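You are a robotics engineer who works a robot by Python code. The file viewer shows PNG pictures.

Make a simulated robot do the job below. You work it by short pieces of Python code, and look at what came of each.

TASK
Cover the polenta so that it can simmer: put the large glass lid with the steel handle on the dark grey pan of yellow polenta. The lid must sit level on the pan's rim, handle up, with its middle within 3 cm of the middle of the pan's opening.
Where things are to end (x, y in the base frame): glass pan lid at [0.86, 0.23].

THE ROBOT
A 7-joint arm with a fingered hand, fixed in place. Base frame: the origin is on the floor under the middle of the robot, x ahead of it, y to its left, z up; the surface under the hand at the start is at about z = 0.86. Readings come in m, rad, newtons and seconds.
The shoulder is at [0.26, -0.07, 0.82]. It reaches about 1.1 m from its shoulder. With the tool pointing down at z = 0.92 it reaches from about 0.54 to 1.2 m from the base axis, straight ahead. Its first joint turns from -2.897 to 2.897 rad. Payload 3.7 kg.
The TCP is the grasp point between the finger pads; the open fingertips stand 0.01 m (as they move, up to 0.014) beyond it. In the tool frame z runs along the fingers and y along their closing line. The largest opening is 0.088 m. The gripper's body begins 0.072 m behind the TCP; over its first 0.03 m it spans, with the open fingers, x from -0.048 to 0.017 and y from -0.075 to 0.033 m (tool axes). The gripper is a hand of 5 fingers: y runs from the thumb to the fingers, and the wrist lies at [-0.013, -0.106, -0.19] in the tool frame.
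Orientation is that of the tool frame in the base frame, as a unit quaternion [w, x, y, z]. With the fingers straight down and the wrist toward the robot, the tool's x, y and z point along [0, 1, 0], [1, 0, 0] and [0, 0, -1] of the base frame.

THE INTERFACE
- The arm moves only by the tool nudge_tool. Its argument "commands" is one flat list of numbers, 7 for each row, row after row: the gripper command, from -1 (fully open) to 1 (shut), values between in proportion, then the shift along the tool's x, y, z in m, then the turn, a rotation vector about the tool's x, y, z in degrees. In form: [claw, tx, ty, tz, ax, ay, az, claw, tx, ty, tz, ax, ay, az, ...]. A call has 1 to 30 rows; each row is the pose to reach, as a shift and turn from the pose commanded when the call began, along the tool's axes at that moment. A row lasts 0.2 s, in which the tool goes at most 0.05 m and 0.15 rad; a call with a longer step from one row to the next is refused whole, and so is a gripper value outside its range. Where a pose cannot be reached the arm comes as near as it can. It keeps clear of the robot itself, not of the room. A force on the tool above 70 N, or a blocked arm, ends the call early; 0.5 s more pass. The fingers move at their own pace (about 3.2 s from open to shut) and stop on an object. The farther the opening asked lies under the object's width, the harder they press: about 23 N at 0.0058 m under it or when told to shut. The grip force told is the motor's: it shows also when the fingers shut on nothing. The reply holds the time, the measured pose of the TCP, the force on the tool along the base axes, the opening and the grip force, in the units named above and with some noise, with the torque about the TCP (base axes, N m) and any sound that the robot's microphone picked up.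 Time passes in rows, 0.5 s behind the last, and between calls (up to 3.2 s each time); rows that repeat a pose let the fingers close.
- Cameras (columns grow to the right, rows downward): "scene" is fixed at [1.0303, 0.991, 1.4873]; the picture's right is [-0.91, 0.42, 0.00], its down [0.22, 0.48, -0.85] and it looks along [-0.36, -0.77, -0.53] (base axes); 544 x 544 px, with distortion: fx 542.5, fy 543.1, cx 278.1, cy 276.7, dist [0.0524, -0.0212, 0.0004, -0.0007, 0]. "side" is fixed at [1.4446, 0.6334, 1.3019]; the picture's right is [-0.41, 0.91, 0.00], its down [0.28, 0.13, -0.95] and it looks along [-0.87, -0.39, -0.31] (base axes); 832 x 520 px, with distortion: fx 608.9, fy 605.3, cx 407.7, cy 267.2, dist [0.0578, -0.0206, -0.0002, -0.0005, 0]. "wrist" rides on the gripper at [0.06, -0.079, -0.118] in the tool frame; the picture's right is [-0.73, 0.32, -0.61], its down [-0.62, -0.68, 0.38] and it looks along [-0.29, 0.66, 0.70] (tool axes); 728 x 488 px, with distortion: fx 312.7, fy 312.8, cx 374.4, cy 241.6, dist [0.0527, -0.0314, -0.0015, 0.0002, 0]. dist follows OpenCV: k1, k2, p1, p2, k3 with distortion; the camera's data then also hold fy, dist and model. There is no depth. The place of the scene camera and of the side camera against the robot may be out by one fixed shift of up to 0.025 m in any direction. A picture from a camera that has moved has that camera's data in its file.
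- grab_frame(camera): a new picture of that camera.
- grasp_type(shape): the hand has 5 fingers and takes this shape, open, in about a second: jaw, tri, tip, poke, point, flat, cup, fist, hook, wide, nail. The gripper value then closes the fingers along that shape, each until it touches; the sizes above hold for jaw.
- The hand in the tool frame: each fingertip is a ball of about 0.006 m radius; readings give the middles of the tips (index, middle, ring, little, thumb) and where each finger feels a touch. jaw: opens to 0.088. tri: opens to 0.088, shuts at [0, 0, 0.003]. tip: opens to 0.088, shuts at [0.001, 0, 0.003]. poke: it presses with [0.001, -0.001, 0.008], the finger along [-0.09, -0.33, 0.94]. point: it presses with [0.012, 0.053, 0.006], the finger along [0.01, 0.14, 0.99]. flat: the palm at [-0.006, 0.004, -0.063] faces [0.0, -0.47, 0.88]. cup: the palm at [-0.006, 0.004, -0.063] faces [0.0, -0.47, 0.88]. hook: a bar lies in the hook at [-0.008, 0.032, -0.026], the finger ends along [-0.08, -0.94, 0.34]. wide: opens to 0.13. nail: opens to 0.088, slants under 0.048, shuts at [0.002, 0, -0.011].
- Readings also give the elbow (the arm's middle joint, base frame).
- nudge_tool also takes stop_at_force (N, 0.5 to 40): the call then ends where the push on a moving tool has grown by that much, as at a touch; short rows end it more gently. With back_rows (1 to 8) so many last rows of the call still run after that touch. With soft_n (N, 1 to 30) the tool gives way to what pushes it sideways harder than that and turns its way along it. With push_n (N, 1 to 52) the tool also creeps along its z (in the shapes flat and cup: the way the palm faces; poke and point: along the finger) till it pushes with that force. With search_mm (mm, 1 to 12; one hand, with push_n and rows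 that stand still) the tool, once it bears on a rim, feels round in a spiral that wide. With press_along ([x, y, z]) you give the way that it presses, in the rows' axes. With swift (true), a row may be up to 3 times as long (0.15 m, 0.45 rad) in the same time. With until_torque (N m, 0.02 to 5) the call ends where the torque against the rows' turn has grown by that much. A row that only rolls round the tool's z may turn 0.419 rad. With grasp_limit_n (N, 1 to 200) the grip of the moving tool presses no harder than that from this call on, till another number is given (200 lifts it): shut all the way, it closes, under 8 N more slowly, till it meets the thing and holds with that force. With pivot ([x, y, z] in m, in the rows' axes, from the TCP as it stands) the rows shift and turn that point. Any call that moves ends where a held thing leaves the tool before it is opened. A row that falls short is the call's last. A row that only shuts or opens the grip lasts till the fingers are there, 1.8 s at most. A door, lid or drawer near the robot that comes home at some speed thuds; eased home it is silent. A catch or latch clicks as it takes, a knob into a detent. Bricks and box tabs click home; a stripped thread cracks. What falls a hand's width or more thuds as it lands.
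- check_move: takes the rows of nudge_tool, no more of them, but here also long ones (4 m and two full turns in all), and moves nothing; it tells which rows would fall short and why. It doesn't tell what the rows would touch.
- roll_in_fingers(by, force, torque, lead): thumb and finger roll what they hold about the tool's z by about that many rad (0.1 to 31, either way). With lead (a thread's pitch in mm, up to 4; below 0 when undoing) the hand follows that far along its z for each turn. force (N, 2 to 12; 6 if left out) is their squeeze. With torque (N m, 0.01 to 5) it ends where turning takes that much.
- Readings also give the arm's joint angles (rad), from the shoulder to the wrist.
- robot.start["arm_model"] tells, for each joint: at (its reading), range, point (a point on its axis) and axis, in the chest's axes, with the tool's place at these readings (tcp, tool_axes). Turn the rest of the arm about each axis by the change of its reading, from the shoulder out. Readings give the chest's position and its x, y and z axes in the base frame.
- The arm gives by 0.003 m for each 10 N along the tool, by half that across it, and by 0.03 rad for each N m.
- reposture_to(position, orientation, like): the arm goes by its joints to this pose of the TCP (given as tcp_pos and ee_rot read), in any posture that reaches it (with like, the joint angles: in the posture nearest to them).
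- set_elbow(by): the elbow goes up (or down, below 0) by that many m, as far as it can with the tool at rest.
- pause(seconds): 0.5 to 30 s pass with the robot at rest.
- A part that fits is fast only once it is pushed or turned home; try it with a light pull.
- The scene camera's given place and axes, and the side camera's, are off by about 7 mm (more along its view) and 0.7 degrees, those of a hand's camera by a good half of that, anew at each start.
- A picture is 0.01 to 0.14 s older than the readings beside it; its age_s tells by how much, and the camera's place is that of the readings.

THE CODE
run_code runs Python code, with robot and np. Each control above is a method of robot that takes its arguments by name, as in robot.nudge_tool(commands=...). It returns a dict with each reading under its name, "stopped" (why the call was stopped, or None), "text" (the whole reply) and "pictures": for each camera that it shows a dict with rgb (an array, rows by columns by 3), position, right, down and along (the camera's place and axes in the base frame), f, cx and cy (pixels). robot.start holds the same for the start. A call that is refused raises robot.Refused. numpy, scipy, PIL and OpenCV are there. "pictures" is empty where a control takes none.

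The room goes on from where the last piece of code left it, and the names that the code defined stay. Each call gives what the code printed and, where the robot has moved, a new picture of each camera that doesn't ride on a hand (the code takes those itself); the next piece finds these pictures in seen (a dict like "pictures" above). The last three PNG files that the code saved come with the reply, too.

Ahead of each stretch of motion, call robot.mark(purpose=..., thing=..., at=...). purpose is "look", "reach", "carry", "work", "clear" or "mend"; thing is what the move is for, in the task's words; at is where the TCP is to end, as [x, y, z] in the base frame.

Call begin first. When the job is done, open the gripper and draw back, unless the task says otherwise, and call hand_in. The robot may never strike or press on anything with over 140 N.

Request:
begin()

```text
The code runs in /workdir/runs/start0.
t: 0.0
tcp_pos: [0.5263, 0.1505, 1.2583]
ee_rot: [0.0, 0.707, 0.707, -0.001]
contact_force: [0.0, 0.1, -0.6]
torque: [0.0, -0.03, 0.0]
width: 0.0878
grasp_force: 0.1
shape: jaw
fingertips: [[0.0058, 0.049, 0.0019], [-0.0083, 0.0497, 0.0029], [-0.0226, 0.05, 0.0002], [-0.0355, 0.0484, -0.0166], [0.0001, -0.0499, 0.0008]]
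joint angles: [-0.08, -0.41, 0.443, 1.574, -0.147, 1.375, 0.527]
elbow: [0.1071, -0.0622, 1.2609]
chest position: [0.2612, -0.0006, 0.8203]
chest axes: [[1.0, 0.0004, -0.0007], [-0.0004, 1.0, 0.0001], [0.0007, -0.0001, 1.0]]
at 0 s; pictures: scene, side
```

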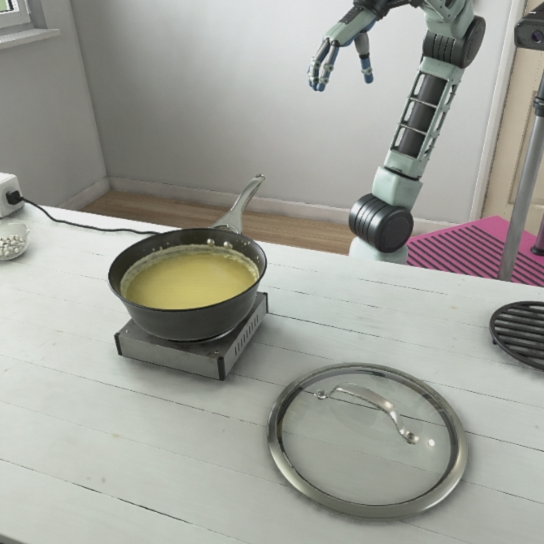

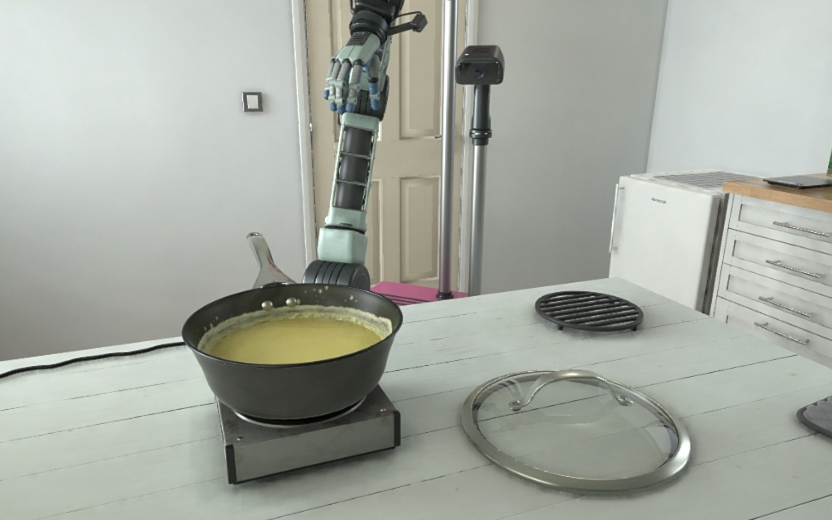

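```python
from PIL import Image
import cv2, json
print(robot.start.keys())
print(robot.start['arm_model'])
for k,v in robot.start['pictures'].items():
    print(k,{a:b for a,b in v.items() if a!='rgb'})
w=robot.grab_frame(camera='wrist')
print(w['text'])
W0=w['pictures']['wrist']
print({a:b for a,b in W0.items() if a!='rgb'})
S=robot.start['pictures']['scene'];D=robot.start['pictures']['side']
Image.fromarray(W0['rgb']).save('w0.png')
def crop(p,box,s,name):
    im=Image.fromarray(p['rgb']).crop(box); im=im.resize((im.width*s,im.height*s),Image.BICUBIC); im.save(name)
crop(S,(250,340,490,540),4,'a.png');crop(D,(450,350,710,510),4,'b.png')
```

```text
dict_keys(['stopped', 'text', 't', 'tcp_pos', 'ee_rot', 'contact_force', 'torque', 'width', 'grasp_force', 'shape', 'fingertips', 'joint angles', 'elbow', 'chest position', 'chest axes', 'pictures', 'arm_model'])
{'at': [-0.07994, -0.40928, 0.44366, 1.57464, -0.14626, 1.37619, 0.52726], 'range': [[-2.86234, 2.86234], [-1.46608, 2.05949], [-2.56563, 2.56563], [0.03491, 2.56563], [-2.86234, 2.86234], [-2.00713, 2.00713], [-3.00197, 3.00197]], 'point': [[-0.0004, -0.07, -0.1595], [-0.0005, -0.0699, 0.0005], [-0.0561, -0.0744, 0.1288], [-0.1527, -0.064, 0.4433], [-0.0642, 0.0001, 0.5289], [0.1588, 0.1391, 0.6292], [0.201, 0.1391, 0.5733]], 'axis': [[0.0007, -0.0001, -1.0], [-0.0798, 0.9968, -0.0001], [-0.3973, -0.0317, 0.9171], [-0.4645, 0.8689, -0.1712], [0.793, 0.4941, 0.3563], [-0.4021, 0.864, -0.3031], [0.6024, 0.0003, -0.7982]], 'slides': [False, False, False, False, False, False, False], 'tcp': [0.2648, 0.1517, 0.4394], 'tool_axes': [[-0.0005, 1.0, 0.0], [1.0, 0.0005, 0.0007], [0.0007, 0.0, -1.0]]}
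scene {'position': array([1.0303, 0.991 , 1.4873]), 'right': array([-0.9077,  0.4197,  0.    ]), 'down': array([ 0.2232,  0.4826, -0.8469]), 'along': array([-0.3554, -0.7687, -0.5317]), 'f': 542.5, 'cx': 278.1, 'cy': 276.7, 'fy': 543.1, 'dist': array([ 0.0524, -0.0212,  0.0004, -0.0007,  0.    ]), 'model': 'radial', 'age_s': 0.033}
wrist {'position': array([0.4478, 0.2104, 1.3757]), 'right': array([ 0.324 , -0.7253,  0.6074]), 'down': array([-0.6818, -0.6241, -0.3815]), 'along': array([ 0.6558, -0.2905, -0.6968]), 'f': 312.7, 'cx': 374.4, 'cy': 241.6, 'fy': 312.8, 'dist': array([ 0.0527, -0.0314, -0.0015,  0.0002,  0.    ]), 'model': 'radial', 'age_s': 0.02}
side {'position': array([1.4446, 0.6334, 1.3019]), 'right': array([-0.4129,  0.9108,  0.    ]), 'down': array([ 0.279 ,  0.1265, -0.9519]), 'along': array([-0.867 , -0.393 , -0.3063]), 'f': 608.9, 'cx': 407.7, 'cy': 267.2, 'fy': 605.3, 'dist': array([ 0.0578, -0.0206, -0.0002, -0.0005,  0.    ]), 'model': 'radial', 'age_s': 0.024}
taken
{'position': array([0.4478, 0.2104, 1.3757]), 'right': array([ 0.324 , -0.7253,  0.6074]), 'down': array([-0.6818, -0.6241, -0.3815]), 'along': array([ 0.6558, -0.2905, -0.6968]), 'f': 312.7, 'cx': 374.4, 'cy': 241.6, 'fy': 312.8, 'dist': array([ 0.0527, -0.0314, -0.0015,  0.0002,  0.    ]), 'model': 'radial', 'age_s': 0.02}
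at 0 s; pictures: w0.png, a.png, b.png
```

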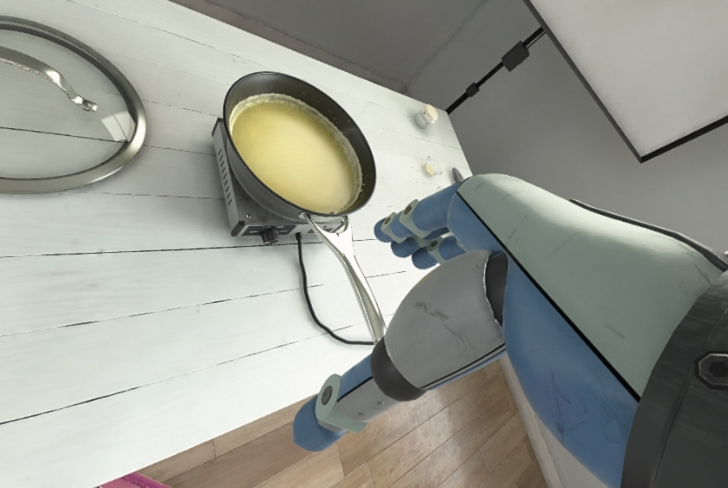

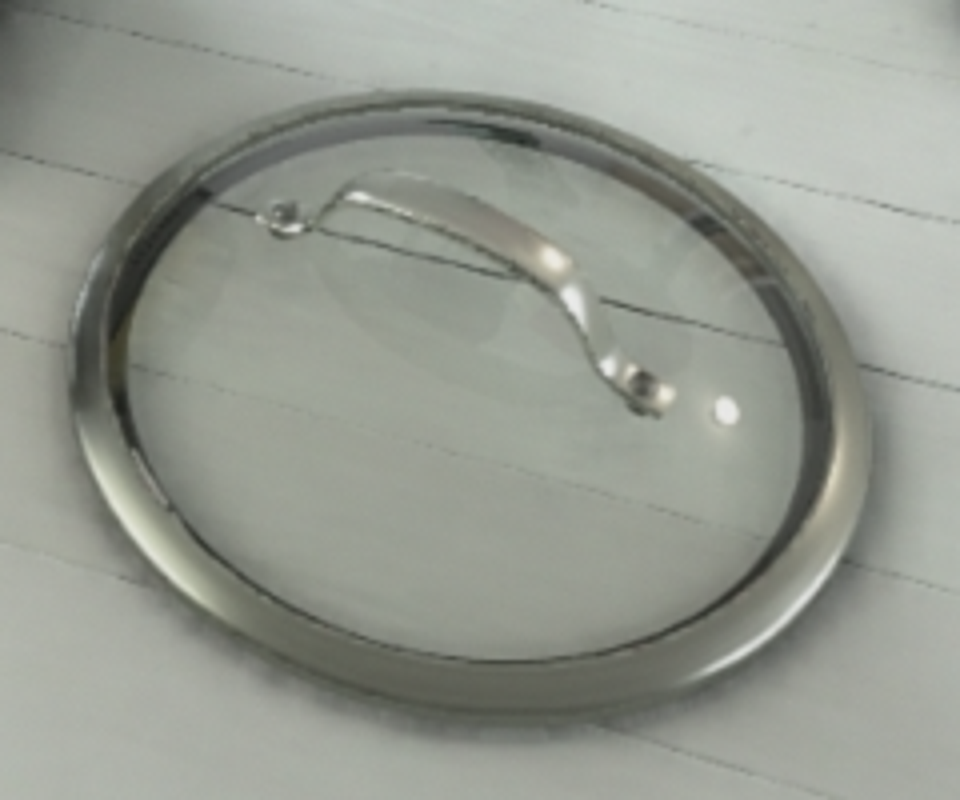

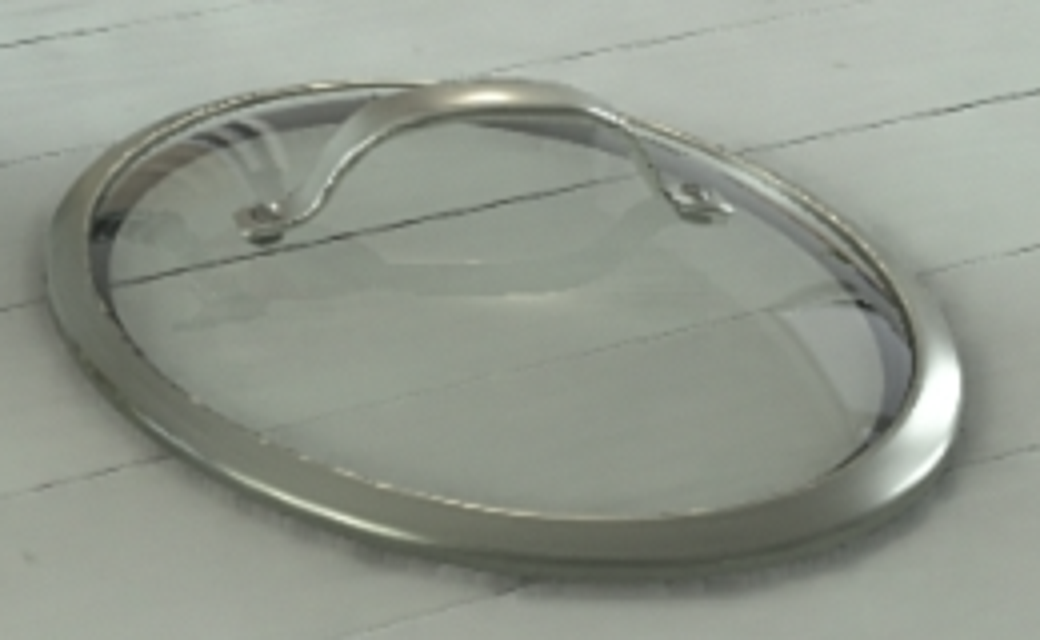

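```python
def Kof(p): return np.array([[p['f'],0,p['cx']],[0,p['fy'],p['cy']],[0,0,1.]])
def Rof(p): return np.array([p['right'],p['down'],p['along']],float)
def ray(p,uv):
    uv=np.array(uv,float).reshape(-1,1,2)
    n=cv2.undistortPoints(uv,Kof(p),np.array(p['dist'],float)).reshape(-1,2)
    d=np.c_[n,np.ones(len(n))]@Rof(p)
    return d/np.linalg.norm(d,axis=1)[:,None]
def proj(p,X):
    X=np.array(X,float).reshape(-1,3)
    c=(X-p['position'])@Rof(p).T
    uv,_=cv2.projectPoints(c,np.zeros(3),np.zeros(3),Kof(p),np.array(p['dist'],float))
    return uv.reshape(-1,2)
def onz(p,uv,z):
    d=ray(p,uv);t=(z-p['position'][2])/d[:,2]
    return p['position']+d*t[:,None]
def tri(obs):
    A=np.zeros((3,3));b=np.zeros(3)
    for p,uv in obs:
        d=ray(p,uv)[0];M=np.eye(3)-np.outer(d,d);A+=M;b+=M@p['position']
    X=np.linalg.solve(A,b)
    return X,[np.round(proj(p,X)[0]-uv,1) for p,uv in obs]
crop(S,(95,165,295,395),5,'a.png');crop(D,(170,260,420,490),4,'b.png');crop(W0,(200,55,400,255),5,'c.png')
```

```text
at 0 s; pictures: a.png, b.png, c.png
```

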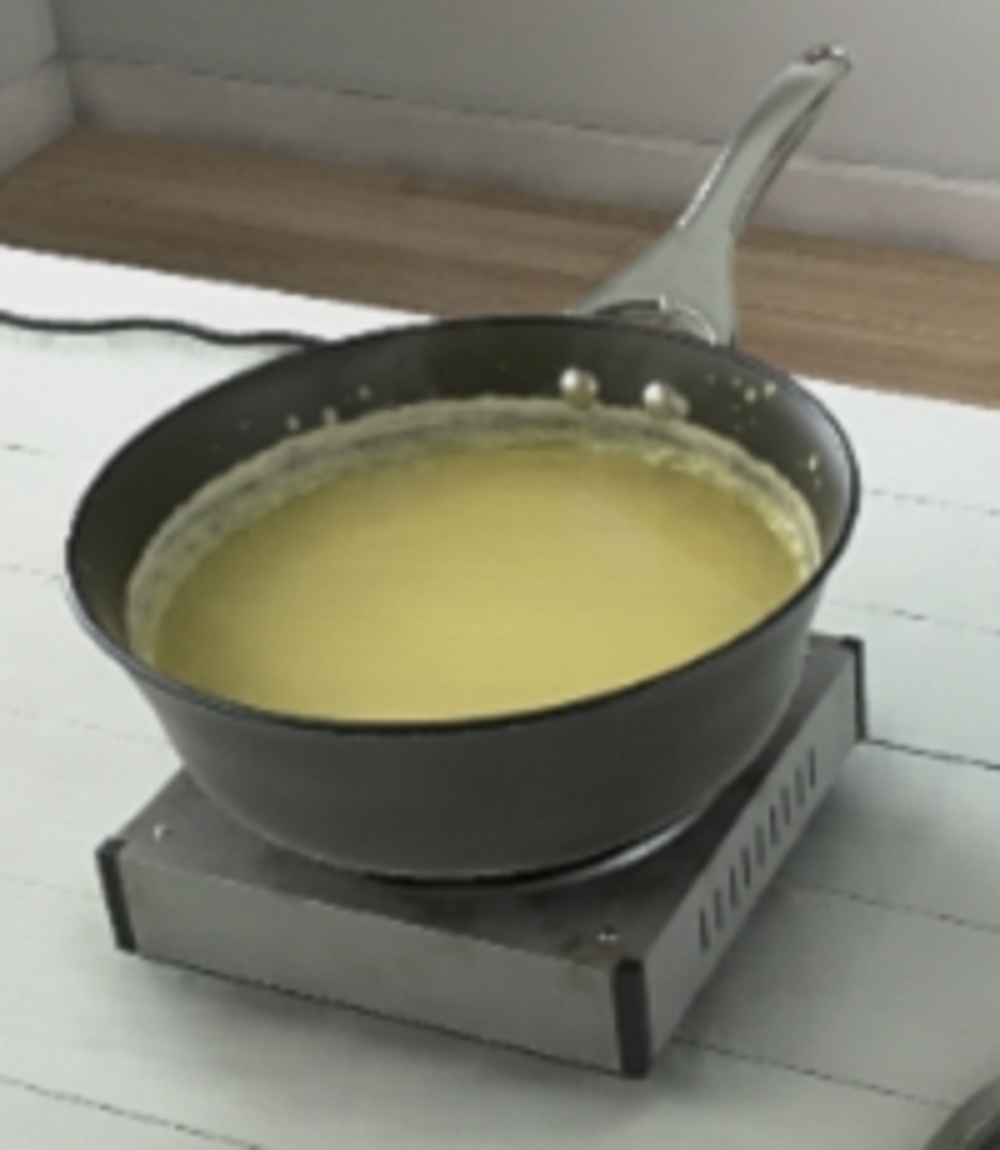

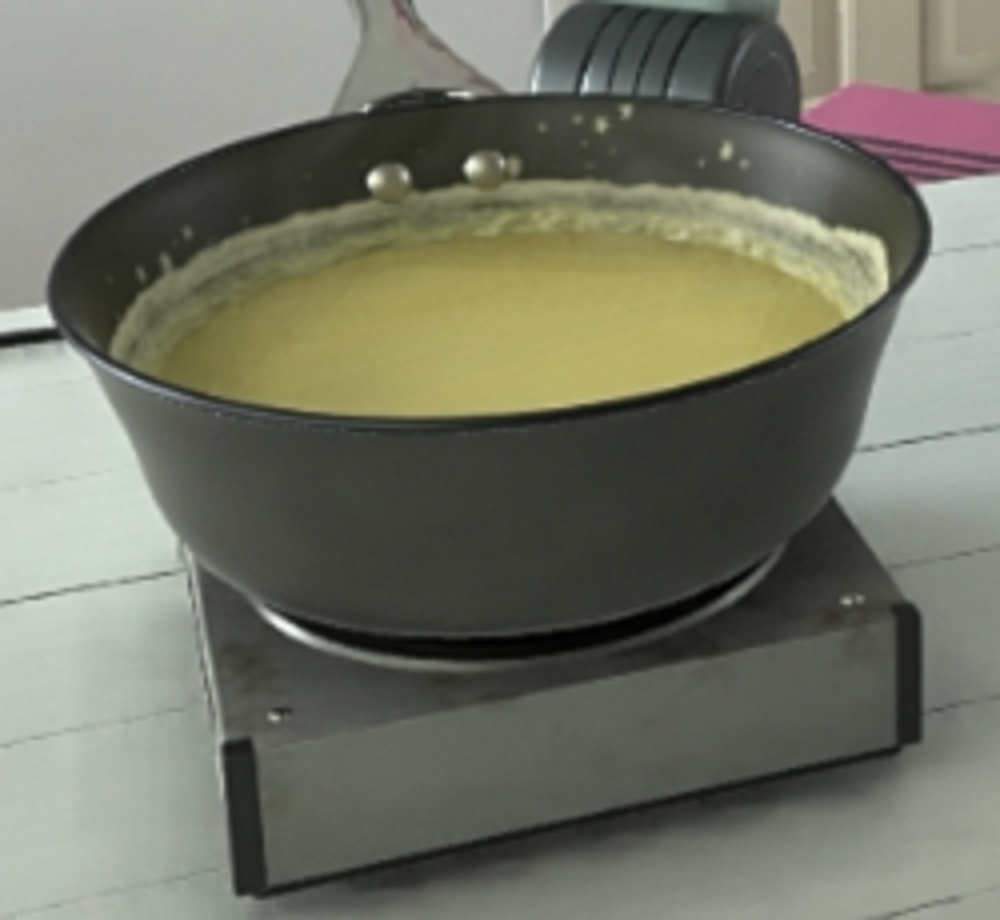

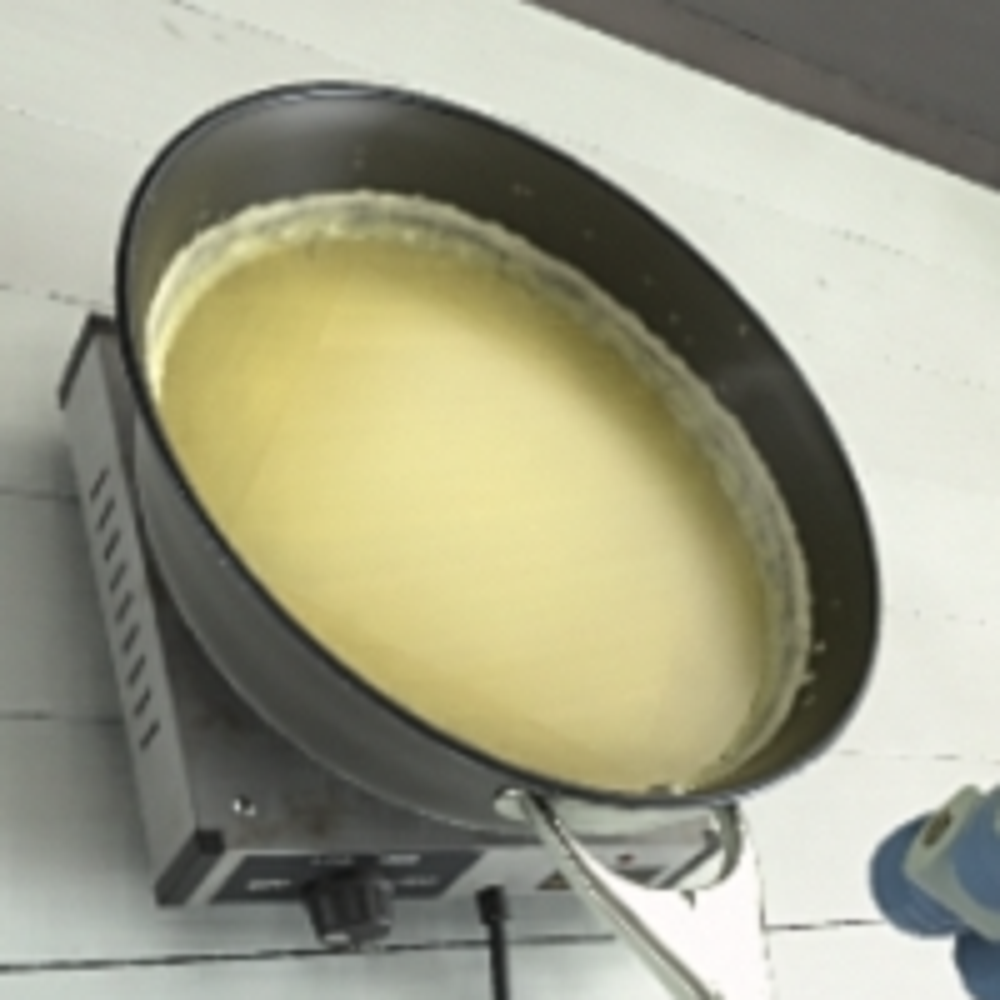

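```python
crop(W0,(0,0,170,210),5,'a.png');crop(S,(305,370,430,455),8,'b.png');crop(D,(500,358,645,423),8,'c.png')
```

```text
at 0 s; pictures: a.png, b.png, c.png
```

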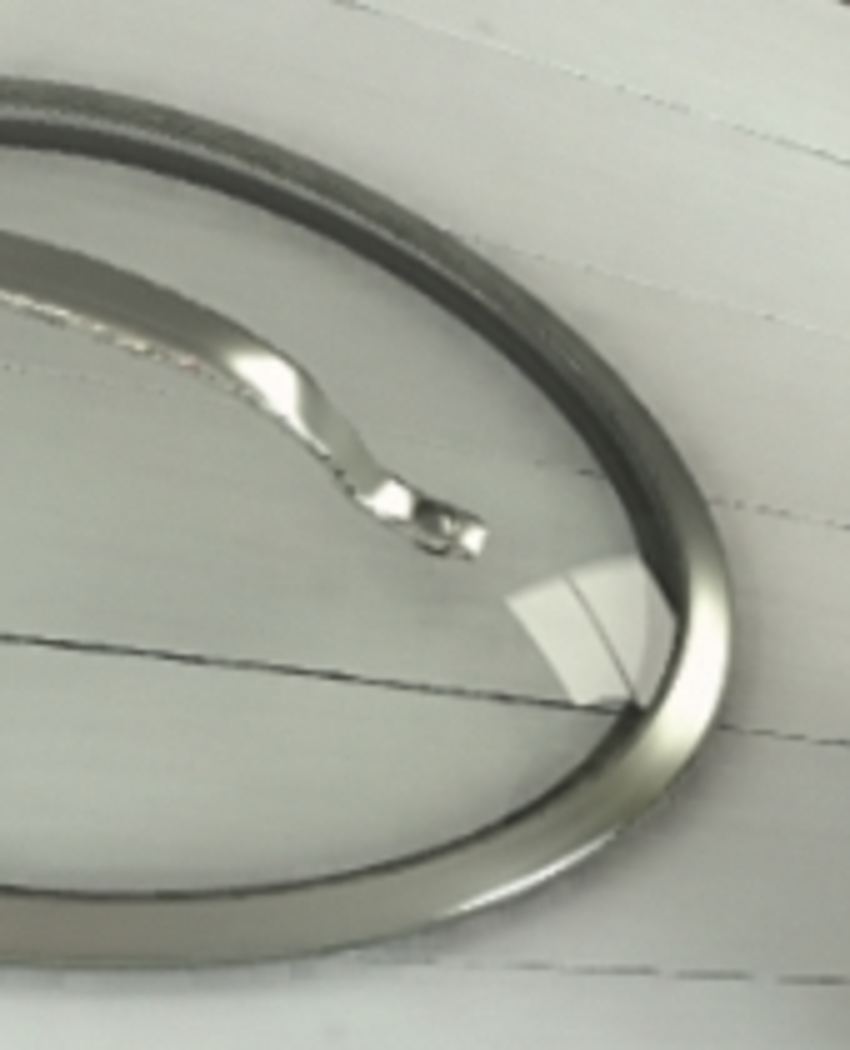

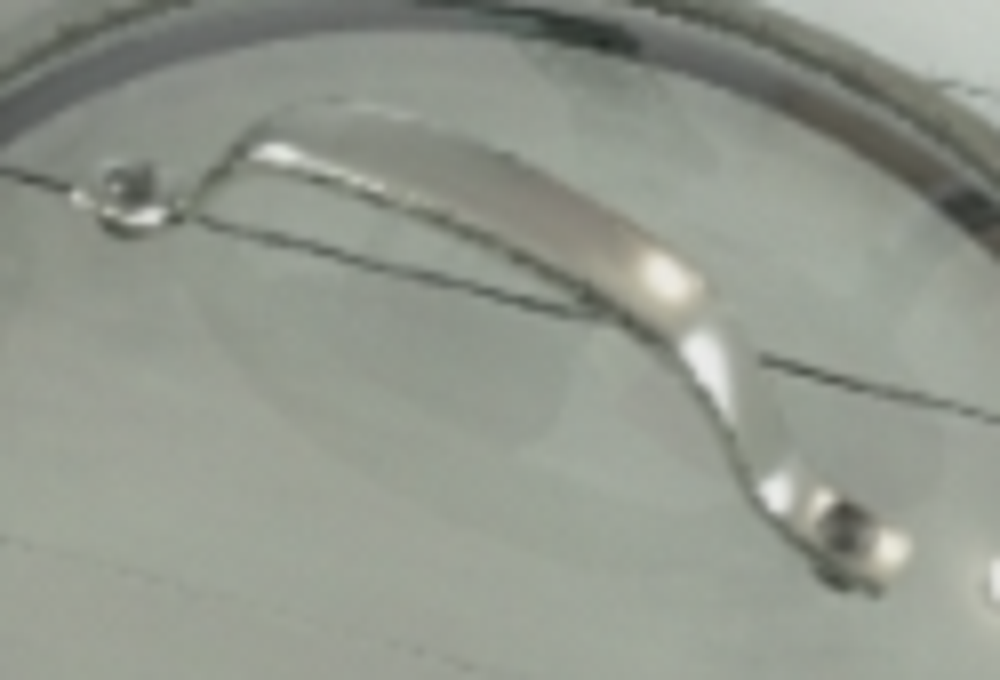

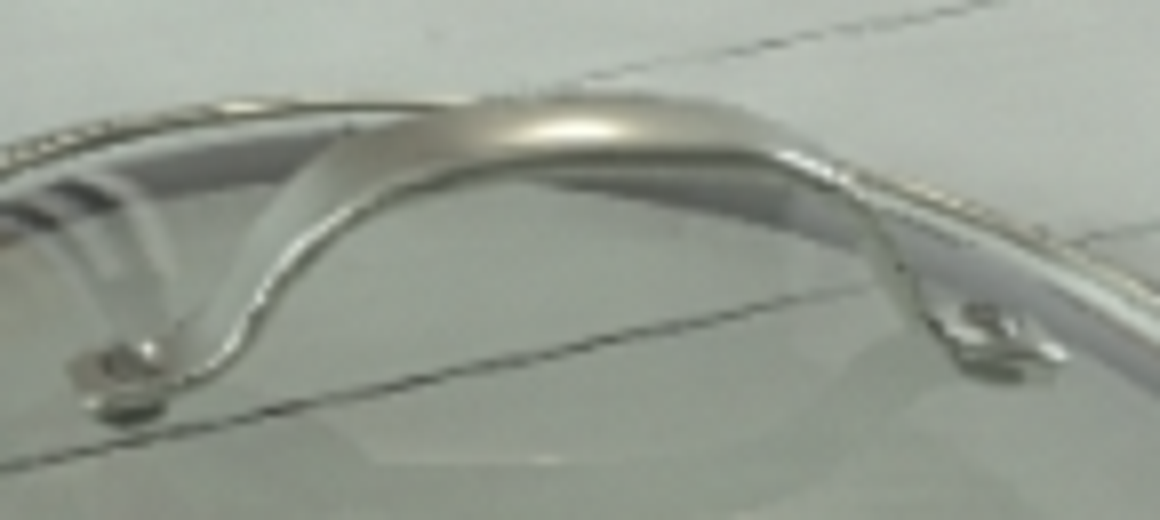

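```python
from scipy.optimize import least_squares
from scipy.spatial.transform import Rotation as Rot
np.set_printoptions(precision=4,suppress=True)
def U(pts,o,s): return np.array(o)+(np.array(pts,float)+.5)/s-.5
panS=U([(67,560),(100,470),(200,392),(330,341),(500,316),(640,323),(760,358),(830,415),(859,490),(835,562),(750,637),(620,698),(400,731),(250,715),(130,667),(85,620)],(95,165),5)
panD=U([(48,295),(80,228),(180,163),(320,117),(500,95),(700,102),(850,143),(915,192),(931,235),(900,297),(800,355),(650,403),(430,427),(250,416),(120,378),(68,337)],(170,260),4)
panW=U([(116,280),(135,185),(200,113),(330,81),(450,105),(600,180),(740,297),(830,430),(879,600),(855,705),(790,770),(650,802),(500,770),(380,700),(270,605),(180,485),(130,375)],(200,55),5)
lidS=U([(68,350),(100,245),(180,160),(300,105),(430,88),(580,112),(700,170),(810,275),(872,440),(845,560),(760,655),(650,708),(520,723),(380,695),(250,635),(140,540),(85,445)],(250,340),4)
lidD=U([(47,270),(70,190),(150,120),(260,86),(360,78),(700,133),(820,197),(920,290),(963,390),(935,475),(850,532),(740,565),(600,577),(450,562),(300,515),(170,440),(80,355)],(450,350),4)
lidW=U([(0,74),(150,94),(300,148),(450,232),(580,335),(680,460),(733,620),(715,730),(640,820),(520,888),(380,940),(200,966),(20,966)],(0,0),5)
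pts={
 'rivA':{'S':U((130,190),(305,370),8),'D':U((122,365),(500,358),8),'W':U((440,520),(0,0),5)},
 'rivB':{'S':U((845,528),(305,370),8),'D':U((990,325),(500,358),8)},
 'screw1':{'S':U((161,831),(95,165),5),'D':U((279,714),(170,260),4)},
}
for k in pts:
    print(k,tri([({'S':S,'D':D,'W':W0}[c],uv) for c,uv in pts[k].items()]))
print(tri([(S,U((161,831),(95,165),5)),(D,U((851,599),(170,260),4))]))
print(tri([(S,U((608,936),(95,165),5)),(W0,U((243,804),(200,55),5))]))
print(tri([(S,U((579,386),(95,165),5)),(D,U((390,182),(170,260),4))]))
print(tri([(S,U((664,401),(95,165),5)),(D,U((486,168),(170,260),4))]))
```

```text
rivA (array([0.733 , 0.4765, 0.8992]), [array([-6.7,  6.2]), array([  7.9, -11. ]), array([4.5, 8.1])])
rivB (array([0.6372, 0.5881, 0.877 ]), [array([0.4, 7.1]), array([-4.2, -6.1])])
screw1 (array([0.953 , 0.1892, 0.8906]), [array([0.2, 3.3]), array([-2.1, -4.5])])
(array([0.9761, 0.383 , 1.01  ]), [array([-0.4, 18.7]), array([-10.2, -24.3])])
(array([0.803 , 0.2381, 0.8308]), [array([2.8, 1.5]), array([ 3.2, -0.8])])
(array([0.7583, 0.0897, 0.975 ]), [array([0.5, 3.3]), array([-1.8, -3.9])])
(array([0.7322, 0.1144, 0.975 ]), [array([0.5, 3.1]), array([-1.7, -3.7])])
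at 0 s; pictures: none, as the robot has not moved
```

```python
def Rq(q): return Rot.from_quat([q[1],q[2],q[3],q[0]]).as_matrix()
st=robot.start
R0=Rq(st['ee_rot']);p0=np.array(st['tcp_pos'])
tips=p0+np.array(st['fingertips'])@R0.T
print(tips)
for p in (S,D,W0): print(proj(p,tips))
def crop2(p,box,s,name,marks=()):
    im=Image.fromarray(p['rgb']).crop(box); im=np.array(im.resize((im.width*s,im.height*s),Image.BICUBIC))
    for uv in marks:
        q=(np.array(uv)-box[:2]+.5)*s-.5
        cv2.circle(im,(int(round(q[0])),int(round(q[1]))),2,(255,0,0),-1)
    Image.fromarray(im).save(name)
crop2(S,(295,20,395,110),10,'a.png',proj(S,tips));crop2(D,(310,50,400,130),10,'b.png',proj(D,tips));crop2(W0,(270,180,480,470),4,'c.png',proj(W0,tips))
```

```text
[[0.5753 0.1563 1.2563]
 [0.576  0.1422 1.2553]
 [0.5763 0.1279 1.2581]
 [0.5747 0.115  1.2749]
 [0.4764 0.1506 1.2576]]
[[314.9709  94.6807]
 [310.7209  93.4434]
 [306.7829  89.9704]
 [304.4632  78.1513]
 [362.9628  87.1459]]
[[359.2489 101.9661]
 [351.1411 102.4335]
 [343.0528 100.445 ]
 [336.0671  89.1526]
 [384.233   98.6645]]
[[388.1798 228.535 ]
 [404.225  243.3944]
 [423.816  256.0068]
 [459.3986 261.4059]
 [323.3753 409.4724]]
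at 0 s; pictures: a.png, b.png, c.png
```

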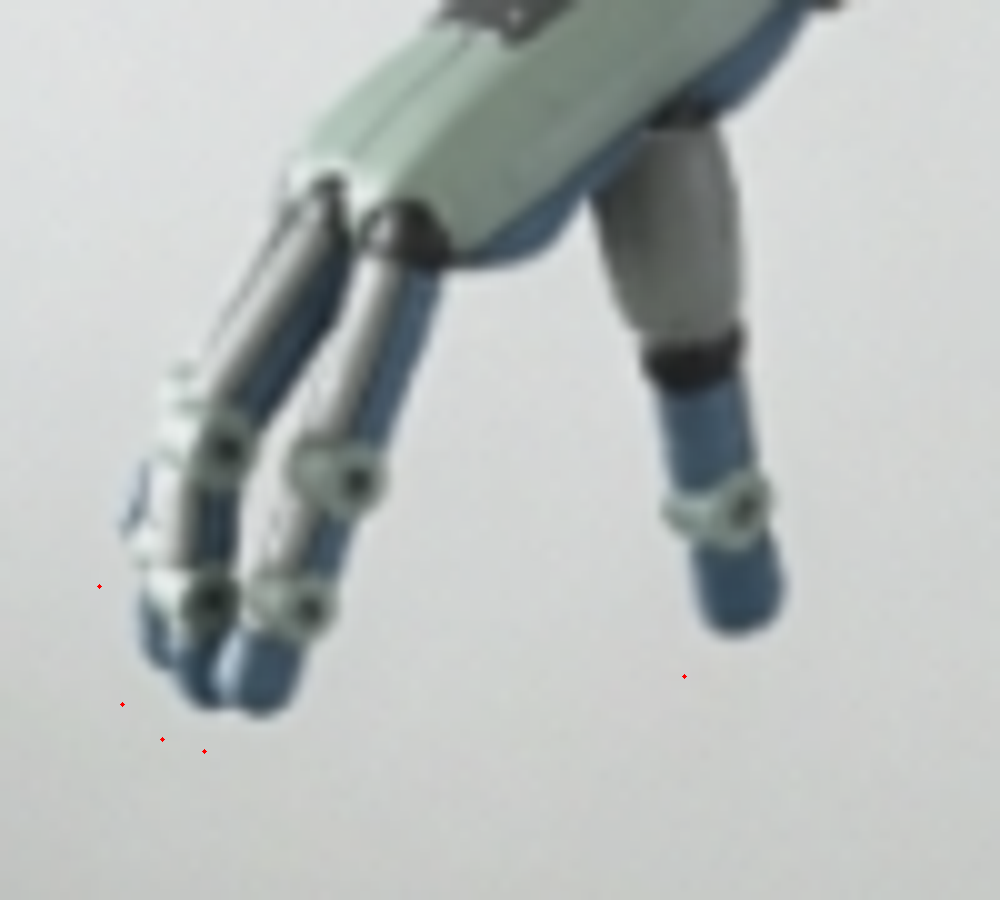

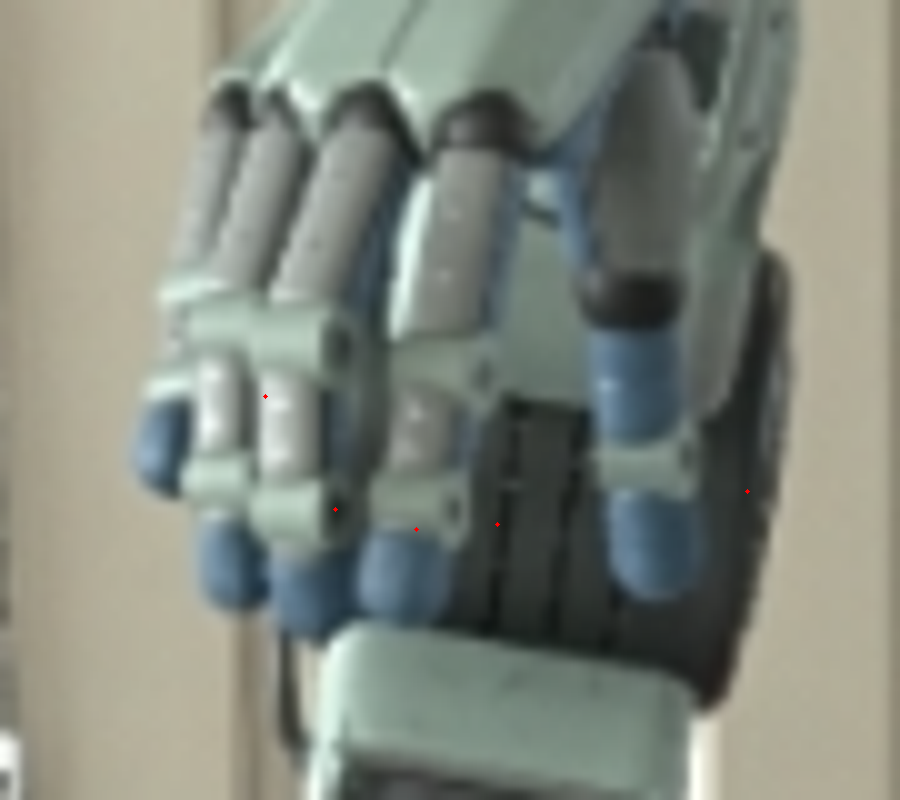

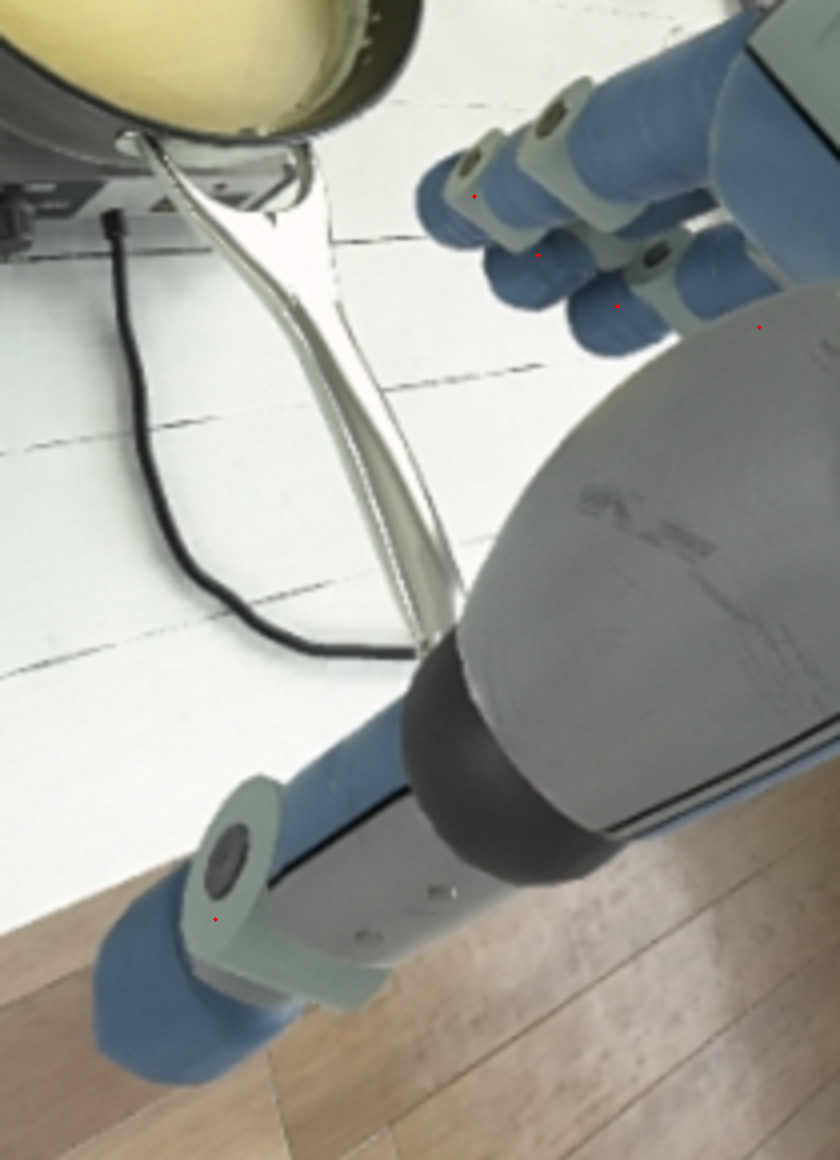

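```python
def adj(p,dt,dr):
    q=dict(p);Rr=Rot.from_rotvec(dr).as_matrix()
    q['position']=p['position']+dt
    for k in('right','down','along'): q[k]=Rr@p[k]
    return q
known=[('S',tips[[0,1,4]],U([(262,682),(212,677),(738,600)],(295,20),10),1.0),
       ('D',tips,U([(403,590),(313,602),(238,575),(168,457),(655,563)],(310,50),10),1.0),
       ('W0',tips[[0,1,2,4]],U([(462,203),(530,265),(615,310),(180,995)],(270,180),4),4.0)]
pts={
 'rivA':{'S':U((130,190),(305,370),8),'D':U((122,365),(500,358),8),'W0':U((440,520),(0,0),5)},
 'rivB':{'S':U((845,528),(305,370),8),'D':U((990,325),(500,358),8)},
 'sc1':{'S':U((161,831),(95,165),5),'D':U((279,714),(170,260),4)},
 'sc2':{'S':U((608,936),(95,165),5),'D':U((851,599),(170,260),4)},
 'pr1':{'S':U((579,386),(95,165),5),'D':U((390,182),(170,260),4)},
 'pr2':{'S':U((664,401),(95,165),5),'D':U((486,168),(170,260),4)},
 'c2':{'S':U((640,963),(95,165),5),'D':U((917,607),(170,260),4),'W0':U((90,315),(200,55),5)},
 'c2b':{'S':U((645,1076),(95,165),5),'D':U((920,740),(170,260),4),'W0':U((58,397),(200,55),5)},
 'c3':{'S':U((861,640),(95,165),5),'W0':U((196,850),(200,55),5)},
 'c3b':{'S':U((867,737),(95,165),5),'W0':U((158,905),(200,55),5)},
}
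circ={'pan':[('S',panS),('D',panD),('W0',panW)],'lid':[('S',lidS),('D',lidD),('W0',lidW)]}
wr={'W0':(W0,R0)}
def cams(x):
    c={'S':adj(S,x[0:3]+x[18:21],x[3:6]),'D':adj(D,x[6:9]+x[18:21],x[9:12])}
    for k,(p,R) in wr.items(): c[k]=adj(p,R@x[12:15],R@x[15:18])
    return c
def circres(p,uv,c):
    X=onz(p,uv,c[2]);d=X[:,:2]-c[:2];n=np.linalg.norm(d,axis=1);u=d/n[:,None]
    Y=np.c_[c[:2]+u*c[3],np.full(len(u),c[2])]
    T=np.c_[-u[:,1],u[:,0],np.zeros(len(u))]
    a=proj(p,Y);t=proj(p,Y+T*1e-3)-a;t/=np.linalg.norm(t,axis=1)[:,None]
    e=uv-a
    return e[:,0]*t[:,1]-e[:,1]*t[:,0]
def solve(verbose=True):
    names=list(pts);cn=list(circ)
    c0=cams(np.zeros(21))
    init={'pan':[.86,.23,1.0,.135],'lid':[.69,.54,.87,.14]}
    x0=np.r_[np.zeros(21),np.concatenate([init[k[:3]] for k in cn]),np.concatenate([tri([(c0[c],uv) for c,uv in pts[k].items()])[0] for k in names])]
    o=21+4*len(cn)
    def f(x):
        c=cams(x)
        r=[x[0:3]/.006,x[3:6]/.009,x[6:9]/.006,x[9:12]/.009,x[12:15]/.003,x[15:18]/.005,x[18:21]/.012]
        for k,X,uv,s in known: r.append((proj(c[k],X)-uv).ravel()/s)
        for i,k in enumerate(cn):
            for ck,uv in circ[k]: r.append(circres(c[ck],uv,x[21+4*i:25+4*i])/.7)
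        for i,k in enumerate(names):
            for ck,uv in pts[k].items(): r.append((proj(c[ck],x[o+3*i:o+3*i+3])[0]-uv)/.8)
        return np.concatenate(r)
    s=least_squares(f,x0,loss='soft_l1',x_scale=.01)
    x=s.x;sd=np.sqrt(np.diag(np.linalg.inv(s.jac.T@s.jac)))
    out={k:x[21+4*i:25+4*i] for i,k in enumerate(cn)};out.update({k:x[o+3*i:o+3*i+3] for i,k in enumerate(names)})
    if verbose:
        print('cost',s.cost,len(s.fun),np.abs(s.fun).max());print(x[:21].reshape(-1,3))
        for i,k in enumerate(cn):print(k,out[k],sd[21+4*i:25+4*i])
        for i,k in enumerate(names):print(k,out[k],sd[o+3*i:o+3*i+3])
    return x,cams(x),out
xx,C,G=solve()
```

```text
cost 37.84946682666388 187 2.405423168740731
[[ 0.0084  0.0001 -0.    ]
 [ 0.0074 -0.0206  0.0033]
 [-0.0107  0.0014  0.0019]
 [ 0.0029  0.0004 -0.002 ]
 [-0.0005  0.0044  0.0004]
 [-0.0004 -0.0046  0.0005]
 [-0.0014  0.0073  0.0087]]
pan [0.8588 0.2345 1.0238 0.1297] [0.0033 0.0019 0.0025 0.0013]
lid [0.7009 0.5477 0.8722 0.1438] [0.0027 0.0041 0.004  0.0014]
rivA [0.7407 0.483  0.9023] [0.0029 0.0037 0.0038]
rivB [0.6694 0.6077 0.9038] [0.0033 0.0048 0.0041]
sc1 [0.9769 0.2357 0.9258] [0.0046 0.0029 0.0038]
sc2 [0.8592 0.3517 0.9254] [0.0038 0.0031 0.0037]
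pr1 [0.7905 0.1392 1.0008] [0.0034 0.0028 0.0031]
pr2 [0.7653 0.1616 1.0004] [0.0033 0.0027 0.0031]
c2 [0.8554 0.3715 0.9263] [0.0035 0.003  0.0035]
c2b [0.8567 0.3724 0.881 ] [0.0036 0.003  0.0039]
c3 [0.7192 0.2339 0.9236] [0.0025 0.002  0.0037]
c3b [0.7196 0.2336 0.8796] [0.0027 0.0022 0.0042]
at 0 s; pictures: none, as the robot has not moved
```

```python
A,B=G['rivA'],G['rivB'];M=(A+B)/2;h=(B-A);h[2]=0;h/=np.linalg.norm(h);n=np.array([h[1],-h[0],0])
print(M,h,n,np.degrees(np.arctan2(n[1],n[0])))
def onplane(p,uv,P,n):
    d=ray(p,uv);t=((P-p['position'])@n)/(d@n);return p['position']+d*t[:,None]
edges={'S near':('S',U([(260,152),(350,180),(450,217),(550,268),(640,325)],(305,370),8),1),
'S far':('S',U([(330,97),(420,112),(520,158),(620,220),(690,268)],(305,370),8),-1),
'D near':('D',U([(330,222),(400,182),(500,160),(600,150),(700,147),(780,152),(840,180)],(500,358),8),1),
'D far':('D',U([(330,148),(400,117),(500,98),(600,93),(700,97)],(500,358),8),-1),
'W far':('W0',U([(0,228),(100,262),(200,312),(280,355)],(0,0),5),1),
'W near':('W0',U([(0,292),(100,325),(200,365),(270,408)],(0,0),5),-1)}
for wd in (.008,.010,.012):
  print('half width',wd)
  for k,(c,uv,sg) in edges.items():
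    X=onplane(C[c],uv,M+n*sg*wd,n)
    print(k,[(round(float((x-M)@h),3),round(float(x[2]),4)) for x in X])
```

```text
[0.7051 0.5454 0.903 ] [-0.4959  0.8684  0.    ] [0.8684 0.4959 0.    ] 29.73136762450912
half width 0.008
S near [(-0.04, 0.9352), (-0.022, 0.9387), (-0.002, 0.9411), (0.017, 0.9402), (0.034, 0.937)]
S far [(-0.035, 0.9387), (-0.017, 0.9449), (0.003, 0.945), (0.022, 0.9413), (0.036, 0.9378)]
D near [(-0.042, 0.9318), (-0.031, 0.9384), (-0.015, 0.9417), (0.001, 0.9427), (0.017, 0.9426), (0.03, 0.9411), (0.04, 0.9357)]
D far [(-0.037, 0.9362), (-0.026, 0.9413), (-0.01, 0.944), (0.007, 0.9443), (0.023, 0.9428)]
W far [(0.016, 0.9421), (-0.004, 0.9427), (-0.023, 0.9381), (-0.038, 0.9335)]
W near [(0.011, 0.9391), (-0.009, 0.9397), (-0.028, 0.9381), (-0.041, 0.9318)]
half width 0.01
S near [(-0.039, 0.9374), (-0.021, 0.9409), (-0.001, 0.9433), (0.018, 0.9424), (0.035, 0.9392)]
S far [(-0.036, 0.9365), (-0.018, 0.9428), (0.002, 0.9428), (0.021, 0.9392), (0.035, 0.9357)]
D near [(-0.043, 0.933), (-0.032, 0.9396), (-0.016, 0.9428), (-0.0, 0.9438), (0.016, 0.9437), (0.029, 0.9422), (0.039, 0.9368)]
D far [(-0.037, 0.9351), (-0.025, 0.9402), (-0.009, 0.943), (0.007, 0.9432), (0.024, 0.9418)]
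W far [(0.017, 0.9399), (-0.003, 0.9405), (-0.022, 0.9359), (-0.038, 0.9312)]
W near [(0.01, 0.9414), (-0.009, 0.942), (-0.028, 0.9404), (-0.041, 0.9341)]
half width 0.012
S near [(-0.038, 0.9396), (-0.02, 0.9431), (-0.001, 0.9455), (0.019, 0.9446), (0.036, 0.9414)]
S far [(-0.037, 0.9344), (-0.019, 0.9407), (0.001, 0.9407), (0.021, 0.9371), (0.034, 0.9335)]
D near [(-0.043, 0.9341), (-0.033, 0.9407), (-0.017, 0.9439), (-0.001, 0.9449), (0.015, 0.9448), (0.028, 0.9433), (0.039, 0.938)]
D far [(-0.036, 0.934), (-0.025, 0.9392), (-0.008, 0.9419), (0.008, 0.9421), (0.025, 0.9407)]
W far [(0.018, 0.9377), (-0.002, 0.9383), (-0.021, 0.9337), (-0.037, 0.929)]
W near [(0.009, 0.9437), (-0.01, 0.9443), (-0.029, 0.9427), (-0.042, 0.9365)]
at 0 s; pictures: none, as the robot has not moved
```

```python
circ['lidskirt']=[('S',U([(130,350),(215,197),(300,153),(430,133),(540,150),(650,200),(750,290),(803,430)],(250,340),4)),
 ('D',U([(112,260),(240,143),(330,127),(560,140),(870,340),(885,400)],(450,350),4)),
 ('W0',U([(0,148),(150,172),(300,225),(450,322),(560,430),(640,560)],(0,0),5))]
xx,C,G=solve(False);print(G['lidskirt'],G['lid'],G['pan'])
from scipy.spatial.transform import Slerp
Rdown=np.array([[0,1,0],[1,0,0],[0,0,-1.]]).T
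def Ryaw(d): return Rot.from_euler('z',d,degrees=True).as_matrix()@Rdown
cmd={'p':p0.copy(),'R':R0.copy(),'g':-1.}
def rows(path):
    out=[]
    for g,p,R in path:
        out+=[float(g),*(cmd['R'].T@(p-cmd['p'])),*Rot.from_matrix(cmd['R'].T@R).as_rotvec(degrees=True)]
    return [float(v) for v in out]
def bez(P,t):
    P=[np.array(p,float) for p in P]
    while len(P)>1:P=[a*(1-t)+b*t for a,b in zip(P[:-1],P[1:])]
    return P[0]
def plan(ctrl,R1,g1,N):
    P=[cmd['p']]+list(ctrl);ts=np.linspace(0,1,400);Q=np.array([bez(P,t) for t in ts])
    L=np.r_[0,np.cumsum(np.linalg.norm(np.diff(Q,axis=0),axis=1))]
    sl=Slerp([0,1],Rot.from_matrix([cmd['R'],R1]));path=[]
    for i in range(1,N+1):
        s=.5-.5*np.cos(np.pi*i/N)
        path.append((cmd['g']+(g1-cmd['g'])*s,bez(P,np.interp(s*L[-1],L,ts)),sl(s).as_matrix()))
    return path
def go(path,**kw):
    r=robot.nudge_tool(commands=rows(path),**kw)
    cmd['g'],cmd['p'],cmd['R']=path[-1][0],path[-1][1].copy(),path[-1][2].copy()
    print(r['text']);print('stopped:',r['stopped'],'cmd',cmd['p'])
    return r
Rg=Ryaw(29.7);pre=np.array([.702,.549,1.0])
path=plan([[.62,.36,1.23],[.702,.549,1.15],pre],Rg,-.35,18)
print(np.linalg.norm(np.diff([cmd['p']]+[p[1] for p in path],axis=0),axis=1))
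print(robot.check_move(commands=rows(path+[(0,np.array([.702,.549,.925]),Rg),(0,np.array([.702,.549,1.13]),Rg),(0,np.array([.86,.234,1.13]),Rg),(0,np.array([.86,.234,1.07]),Rg)]))['text'])
```

```text
[0.7013 0.5474 0.8664 0.1213] [0.7008 0.5477 0.8725 0.1438] [0.8586 0.2346 1.0239 0.1296]
[0.0042 0.0123 0.0202 0.0274 0.0337 0.0391 0.0432 0.0461 0.0475 0.0475
 0.0461 0.0432 0.039  0.0337 0.0273 0.0201 0.0123 0.0042]
every row is in reach
fingertips at the last pose, as now bent (base frame): [[0.9, 0.264, 1.069], [0.907, 0.253, 1.068], [0.914, 0.24, 1.071], [0.919, 0.228, 1.087], [0.816, 0.211, 1.07]]
at 0 s; pictures: scene, side
```

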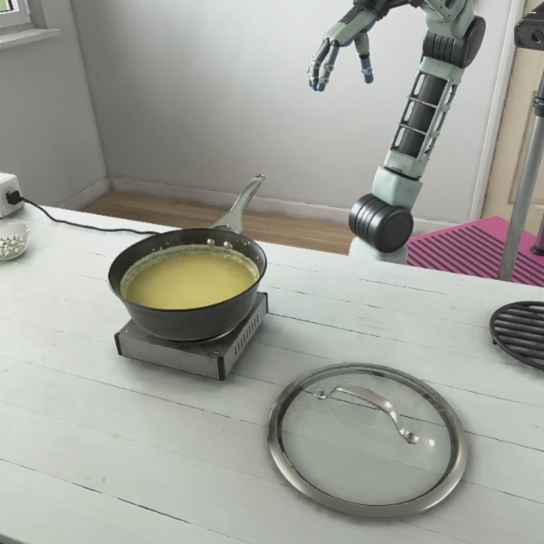

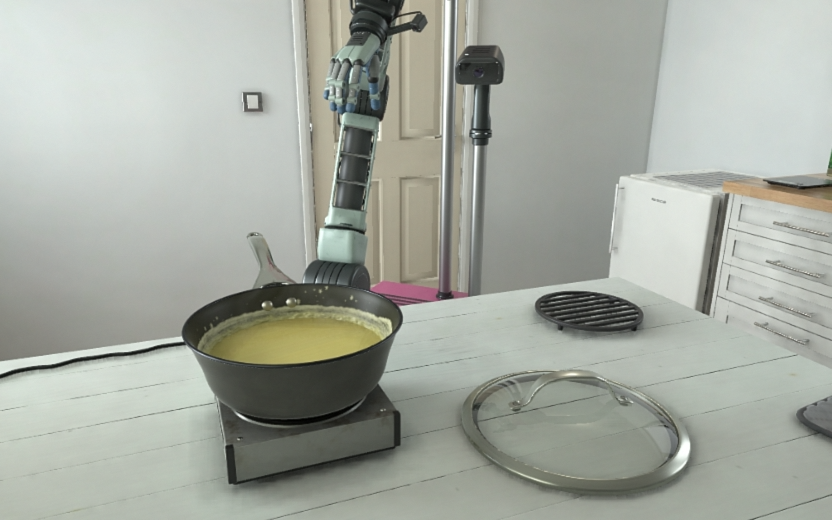

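```python
print(tri([(C['S'],np.array([537,35.])),(C['D'],np.array([480,72.]))]))
print(tri([(C['S'],np.array([540,103.])),(C['D'],np.array([481,134.]))]))
print(tri([(C['S'],np.array([261,177.])),(C['D'],np.array([254,236.]))]))
for z in (0.5,0.6,0.66,0.7): print(z,onz(C['D'],[(445,297)],z))
```

```text
(array([0.1927, 0.2411, 1.3138]), [array([0.3, 2.2]), array([-0.6, -1.8])])
(array([0.1282, 0.2281, 1.1853]), [array([0.3, 1.9]), array([-0.6, -1.6])])
(array([ 0.6236, -0.008 ,  1.0436]), [array([-0. , -0.1]), array([0., 0.])])
0.5 [[-0.5893 -0.1128  0.5   ]]
0.6 [[-0.3404 -0.0199  0.6   ]]
0.66 [[-0.191   0.0359  0.66  ]]
0.7 [[-0.0915  0.0731  0.7   ]]
at 0 s; pictures: none, as the robot has not moved
```

```python
robot.mark(purpose='reach',thing='glass pan lid',at=[.702,.549,.927])
r=go(path)
W1=robot.grab_frame(camera='wrist')['pictures']['wrist']
r1=r
Image.fromarray(W1['rgb']).resize((1456,976),Image.BICUBIC).save('a.png')
```

```text
t: 4.7
tcp_pos: [0.7027, 0.5502, 1.0023]
ee_rot: [-0.002, 0.502, 0.865, 0.002]
contact_force: [0.0, 0.7, 0.3]
torque: [0.0, -0.01, -0.02]
width: 0.0605
grasp_force: 0.0
shape: jaw
fingertips: [[0.005, 0.0358, 0.0046], [-0.0094, 0.0346, 0.0029], [-0.0237, 0.0364, 0.0002], [-0.0353, 0.0364, -0.0105], [0.0004, -0.0367, 0.0027]]
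joint angles: [-0.482, 0.585, 0.876, 1.274, -0.956, 1.047, 0.96]
elbow: [0.4922, 0.0884, 1.1964]
joints allow a turn about the tool's z of: [1.396, -2.094]
chest position: [0.2616, -0.0001, 0.8202]
chest axes: [[1.0, 0.0, -0.0011], [0.0, 1.0, -0.0006], [0.0011, 0.0006, 1.0]]
stopped: None cmd [0.702 0.549 1.   ]
at 5 s; pictures: scene, side, a.png
```

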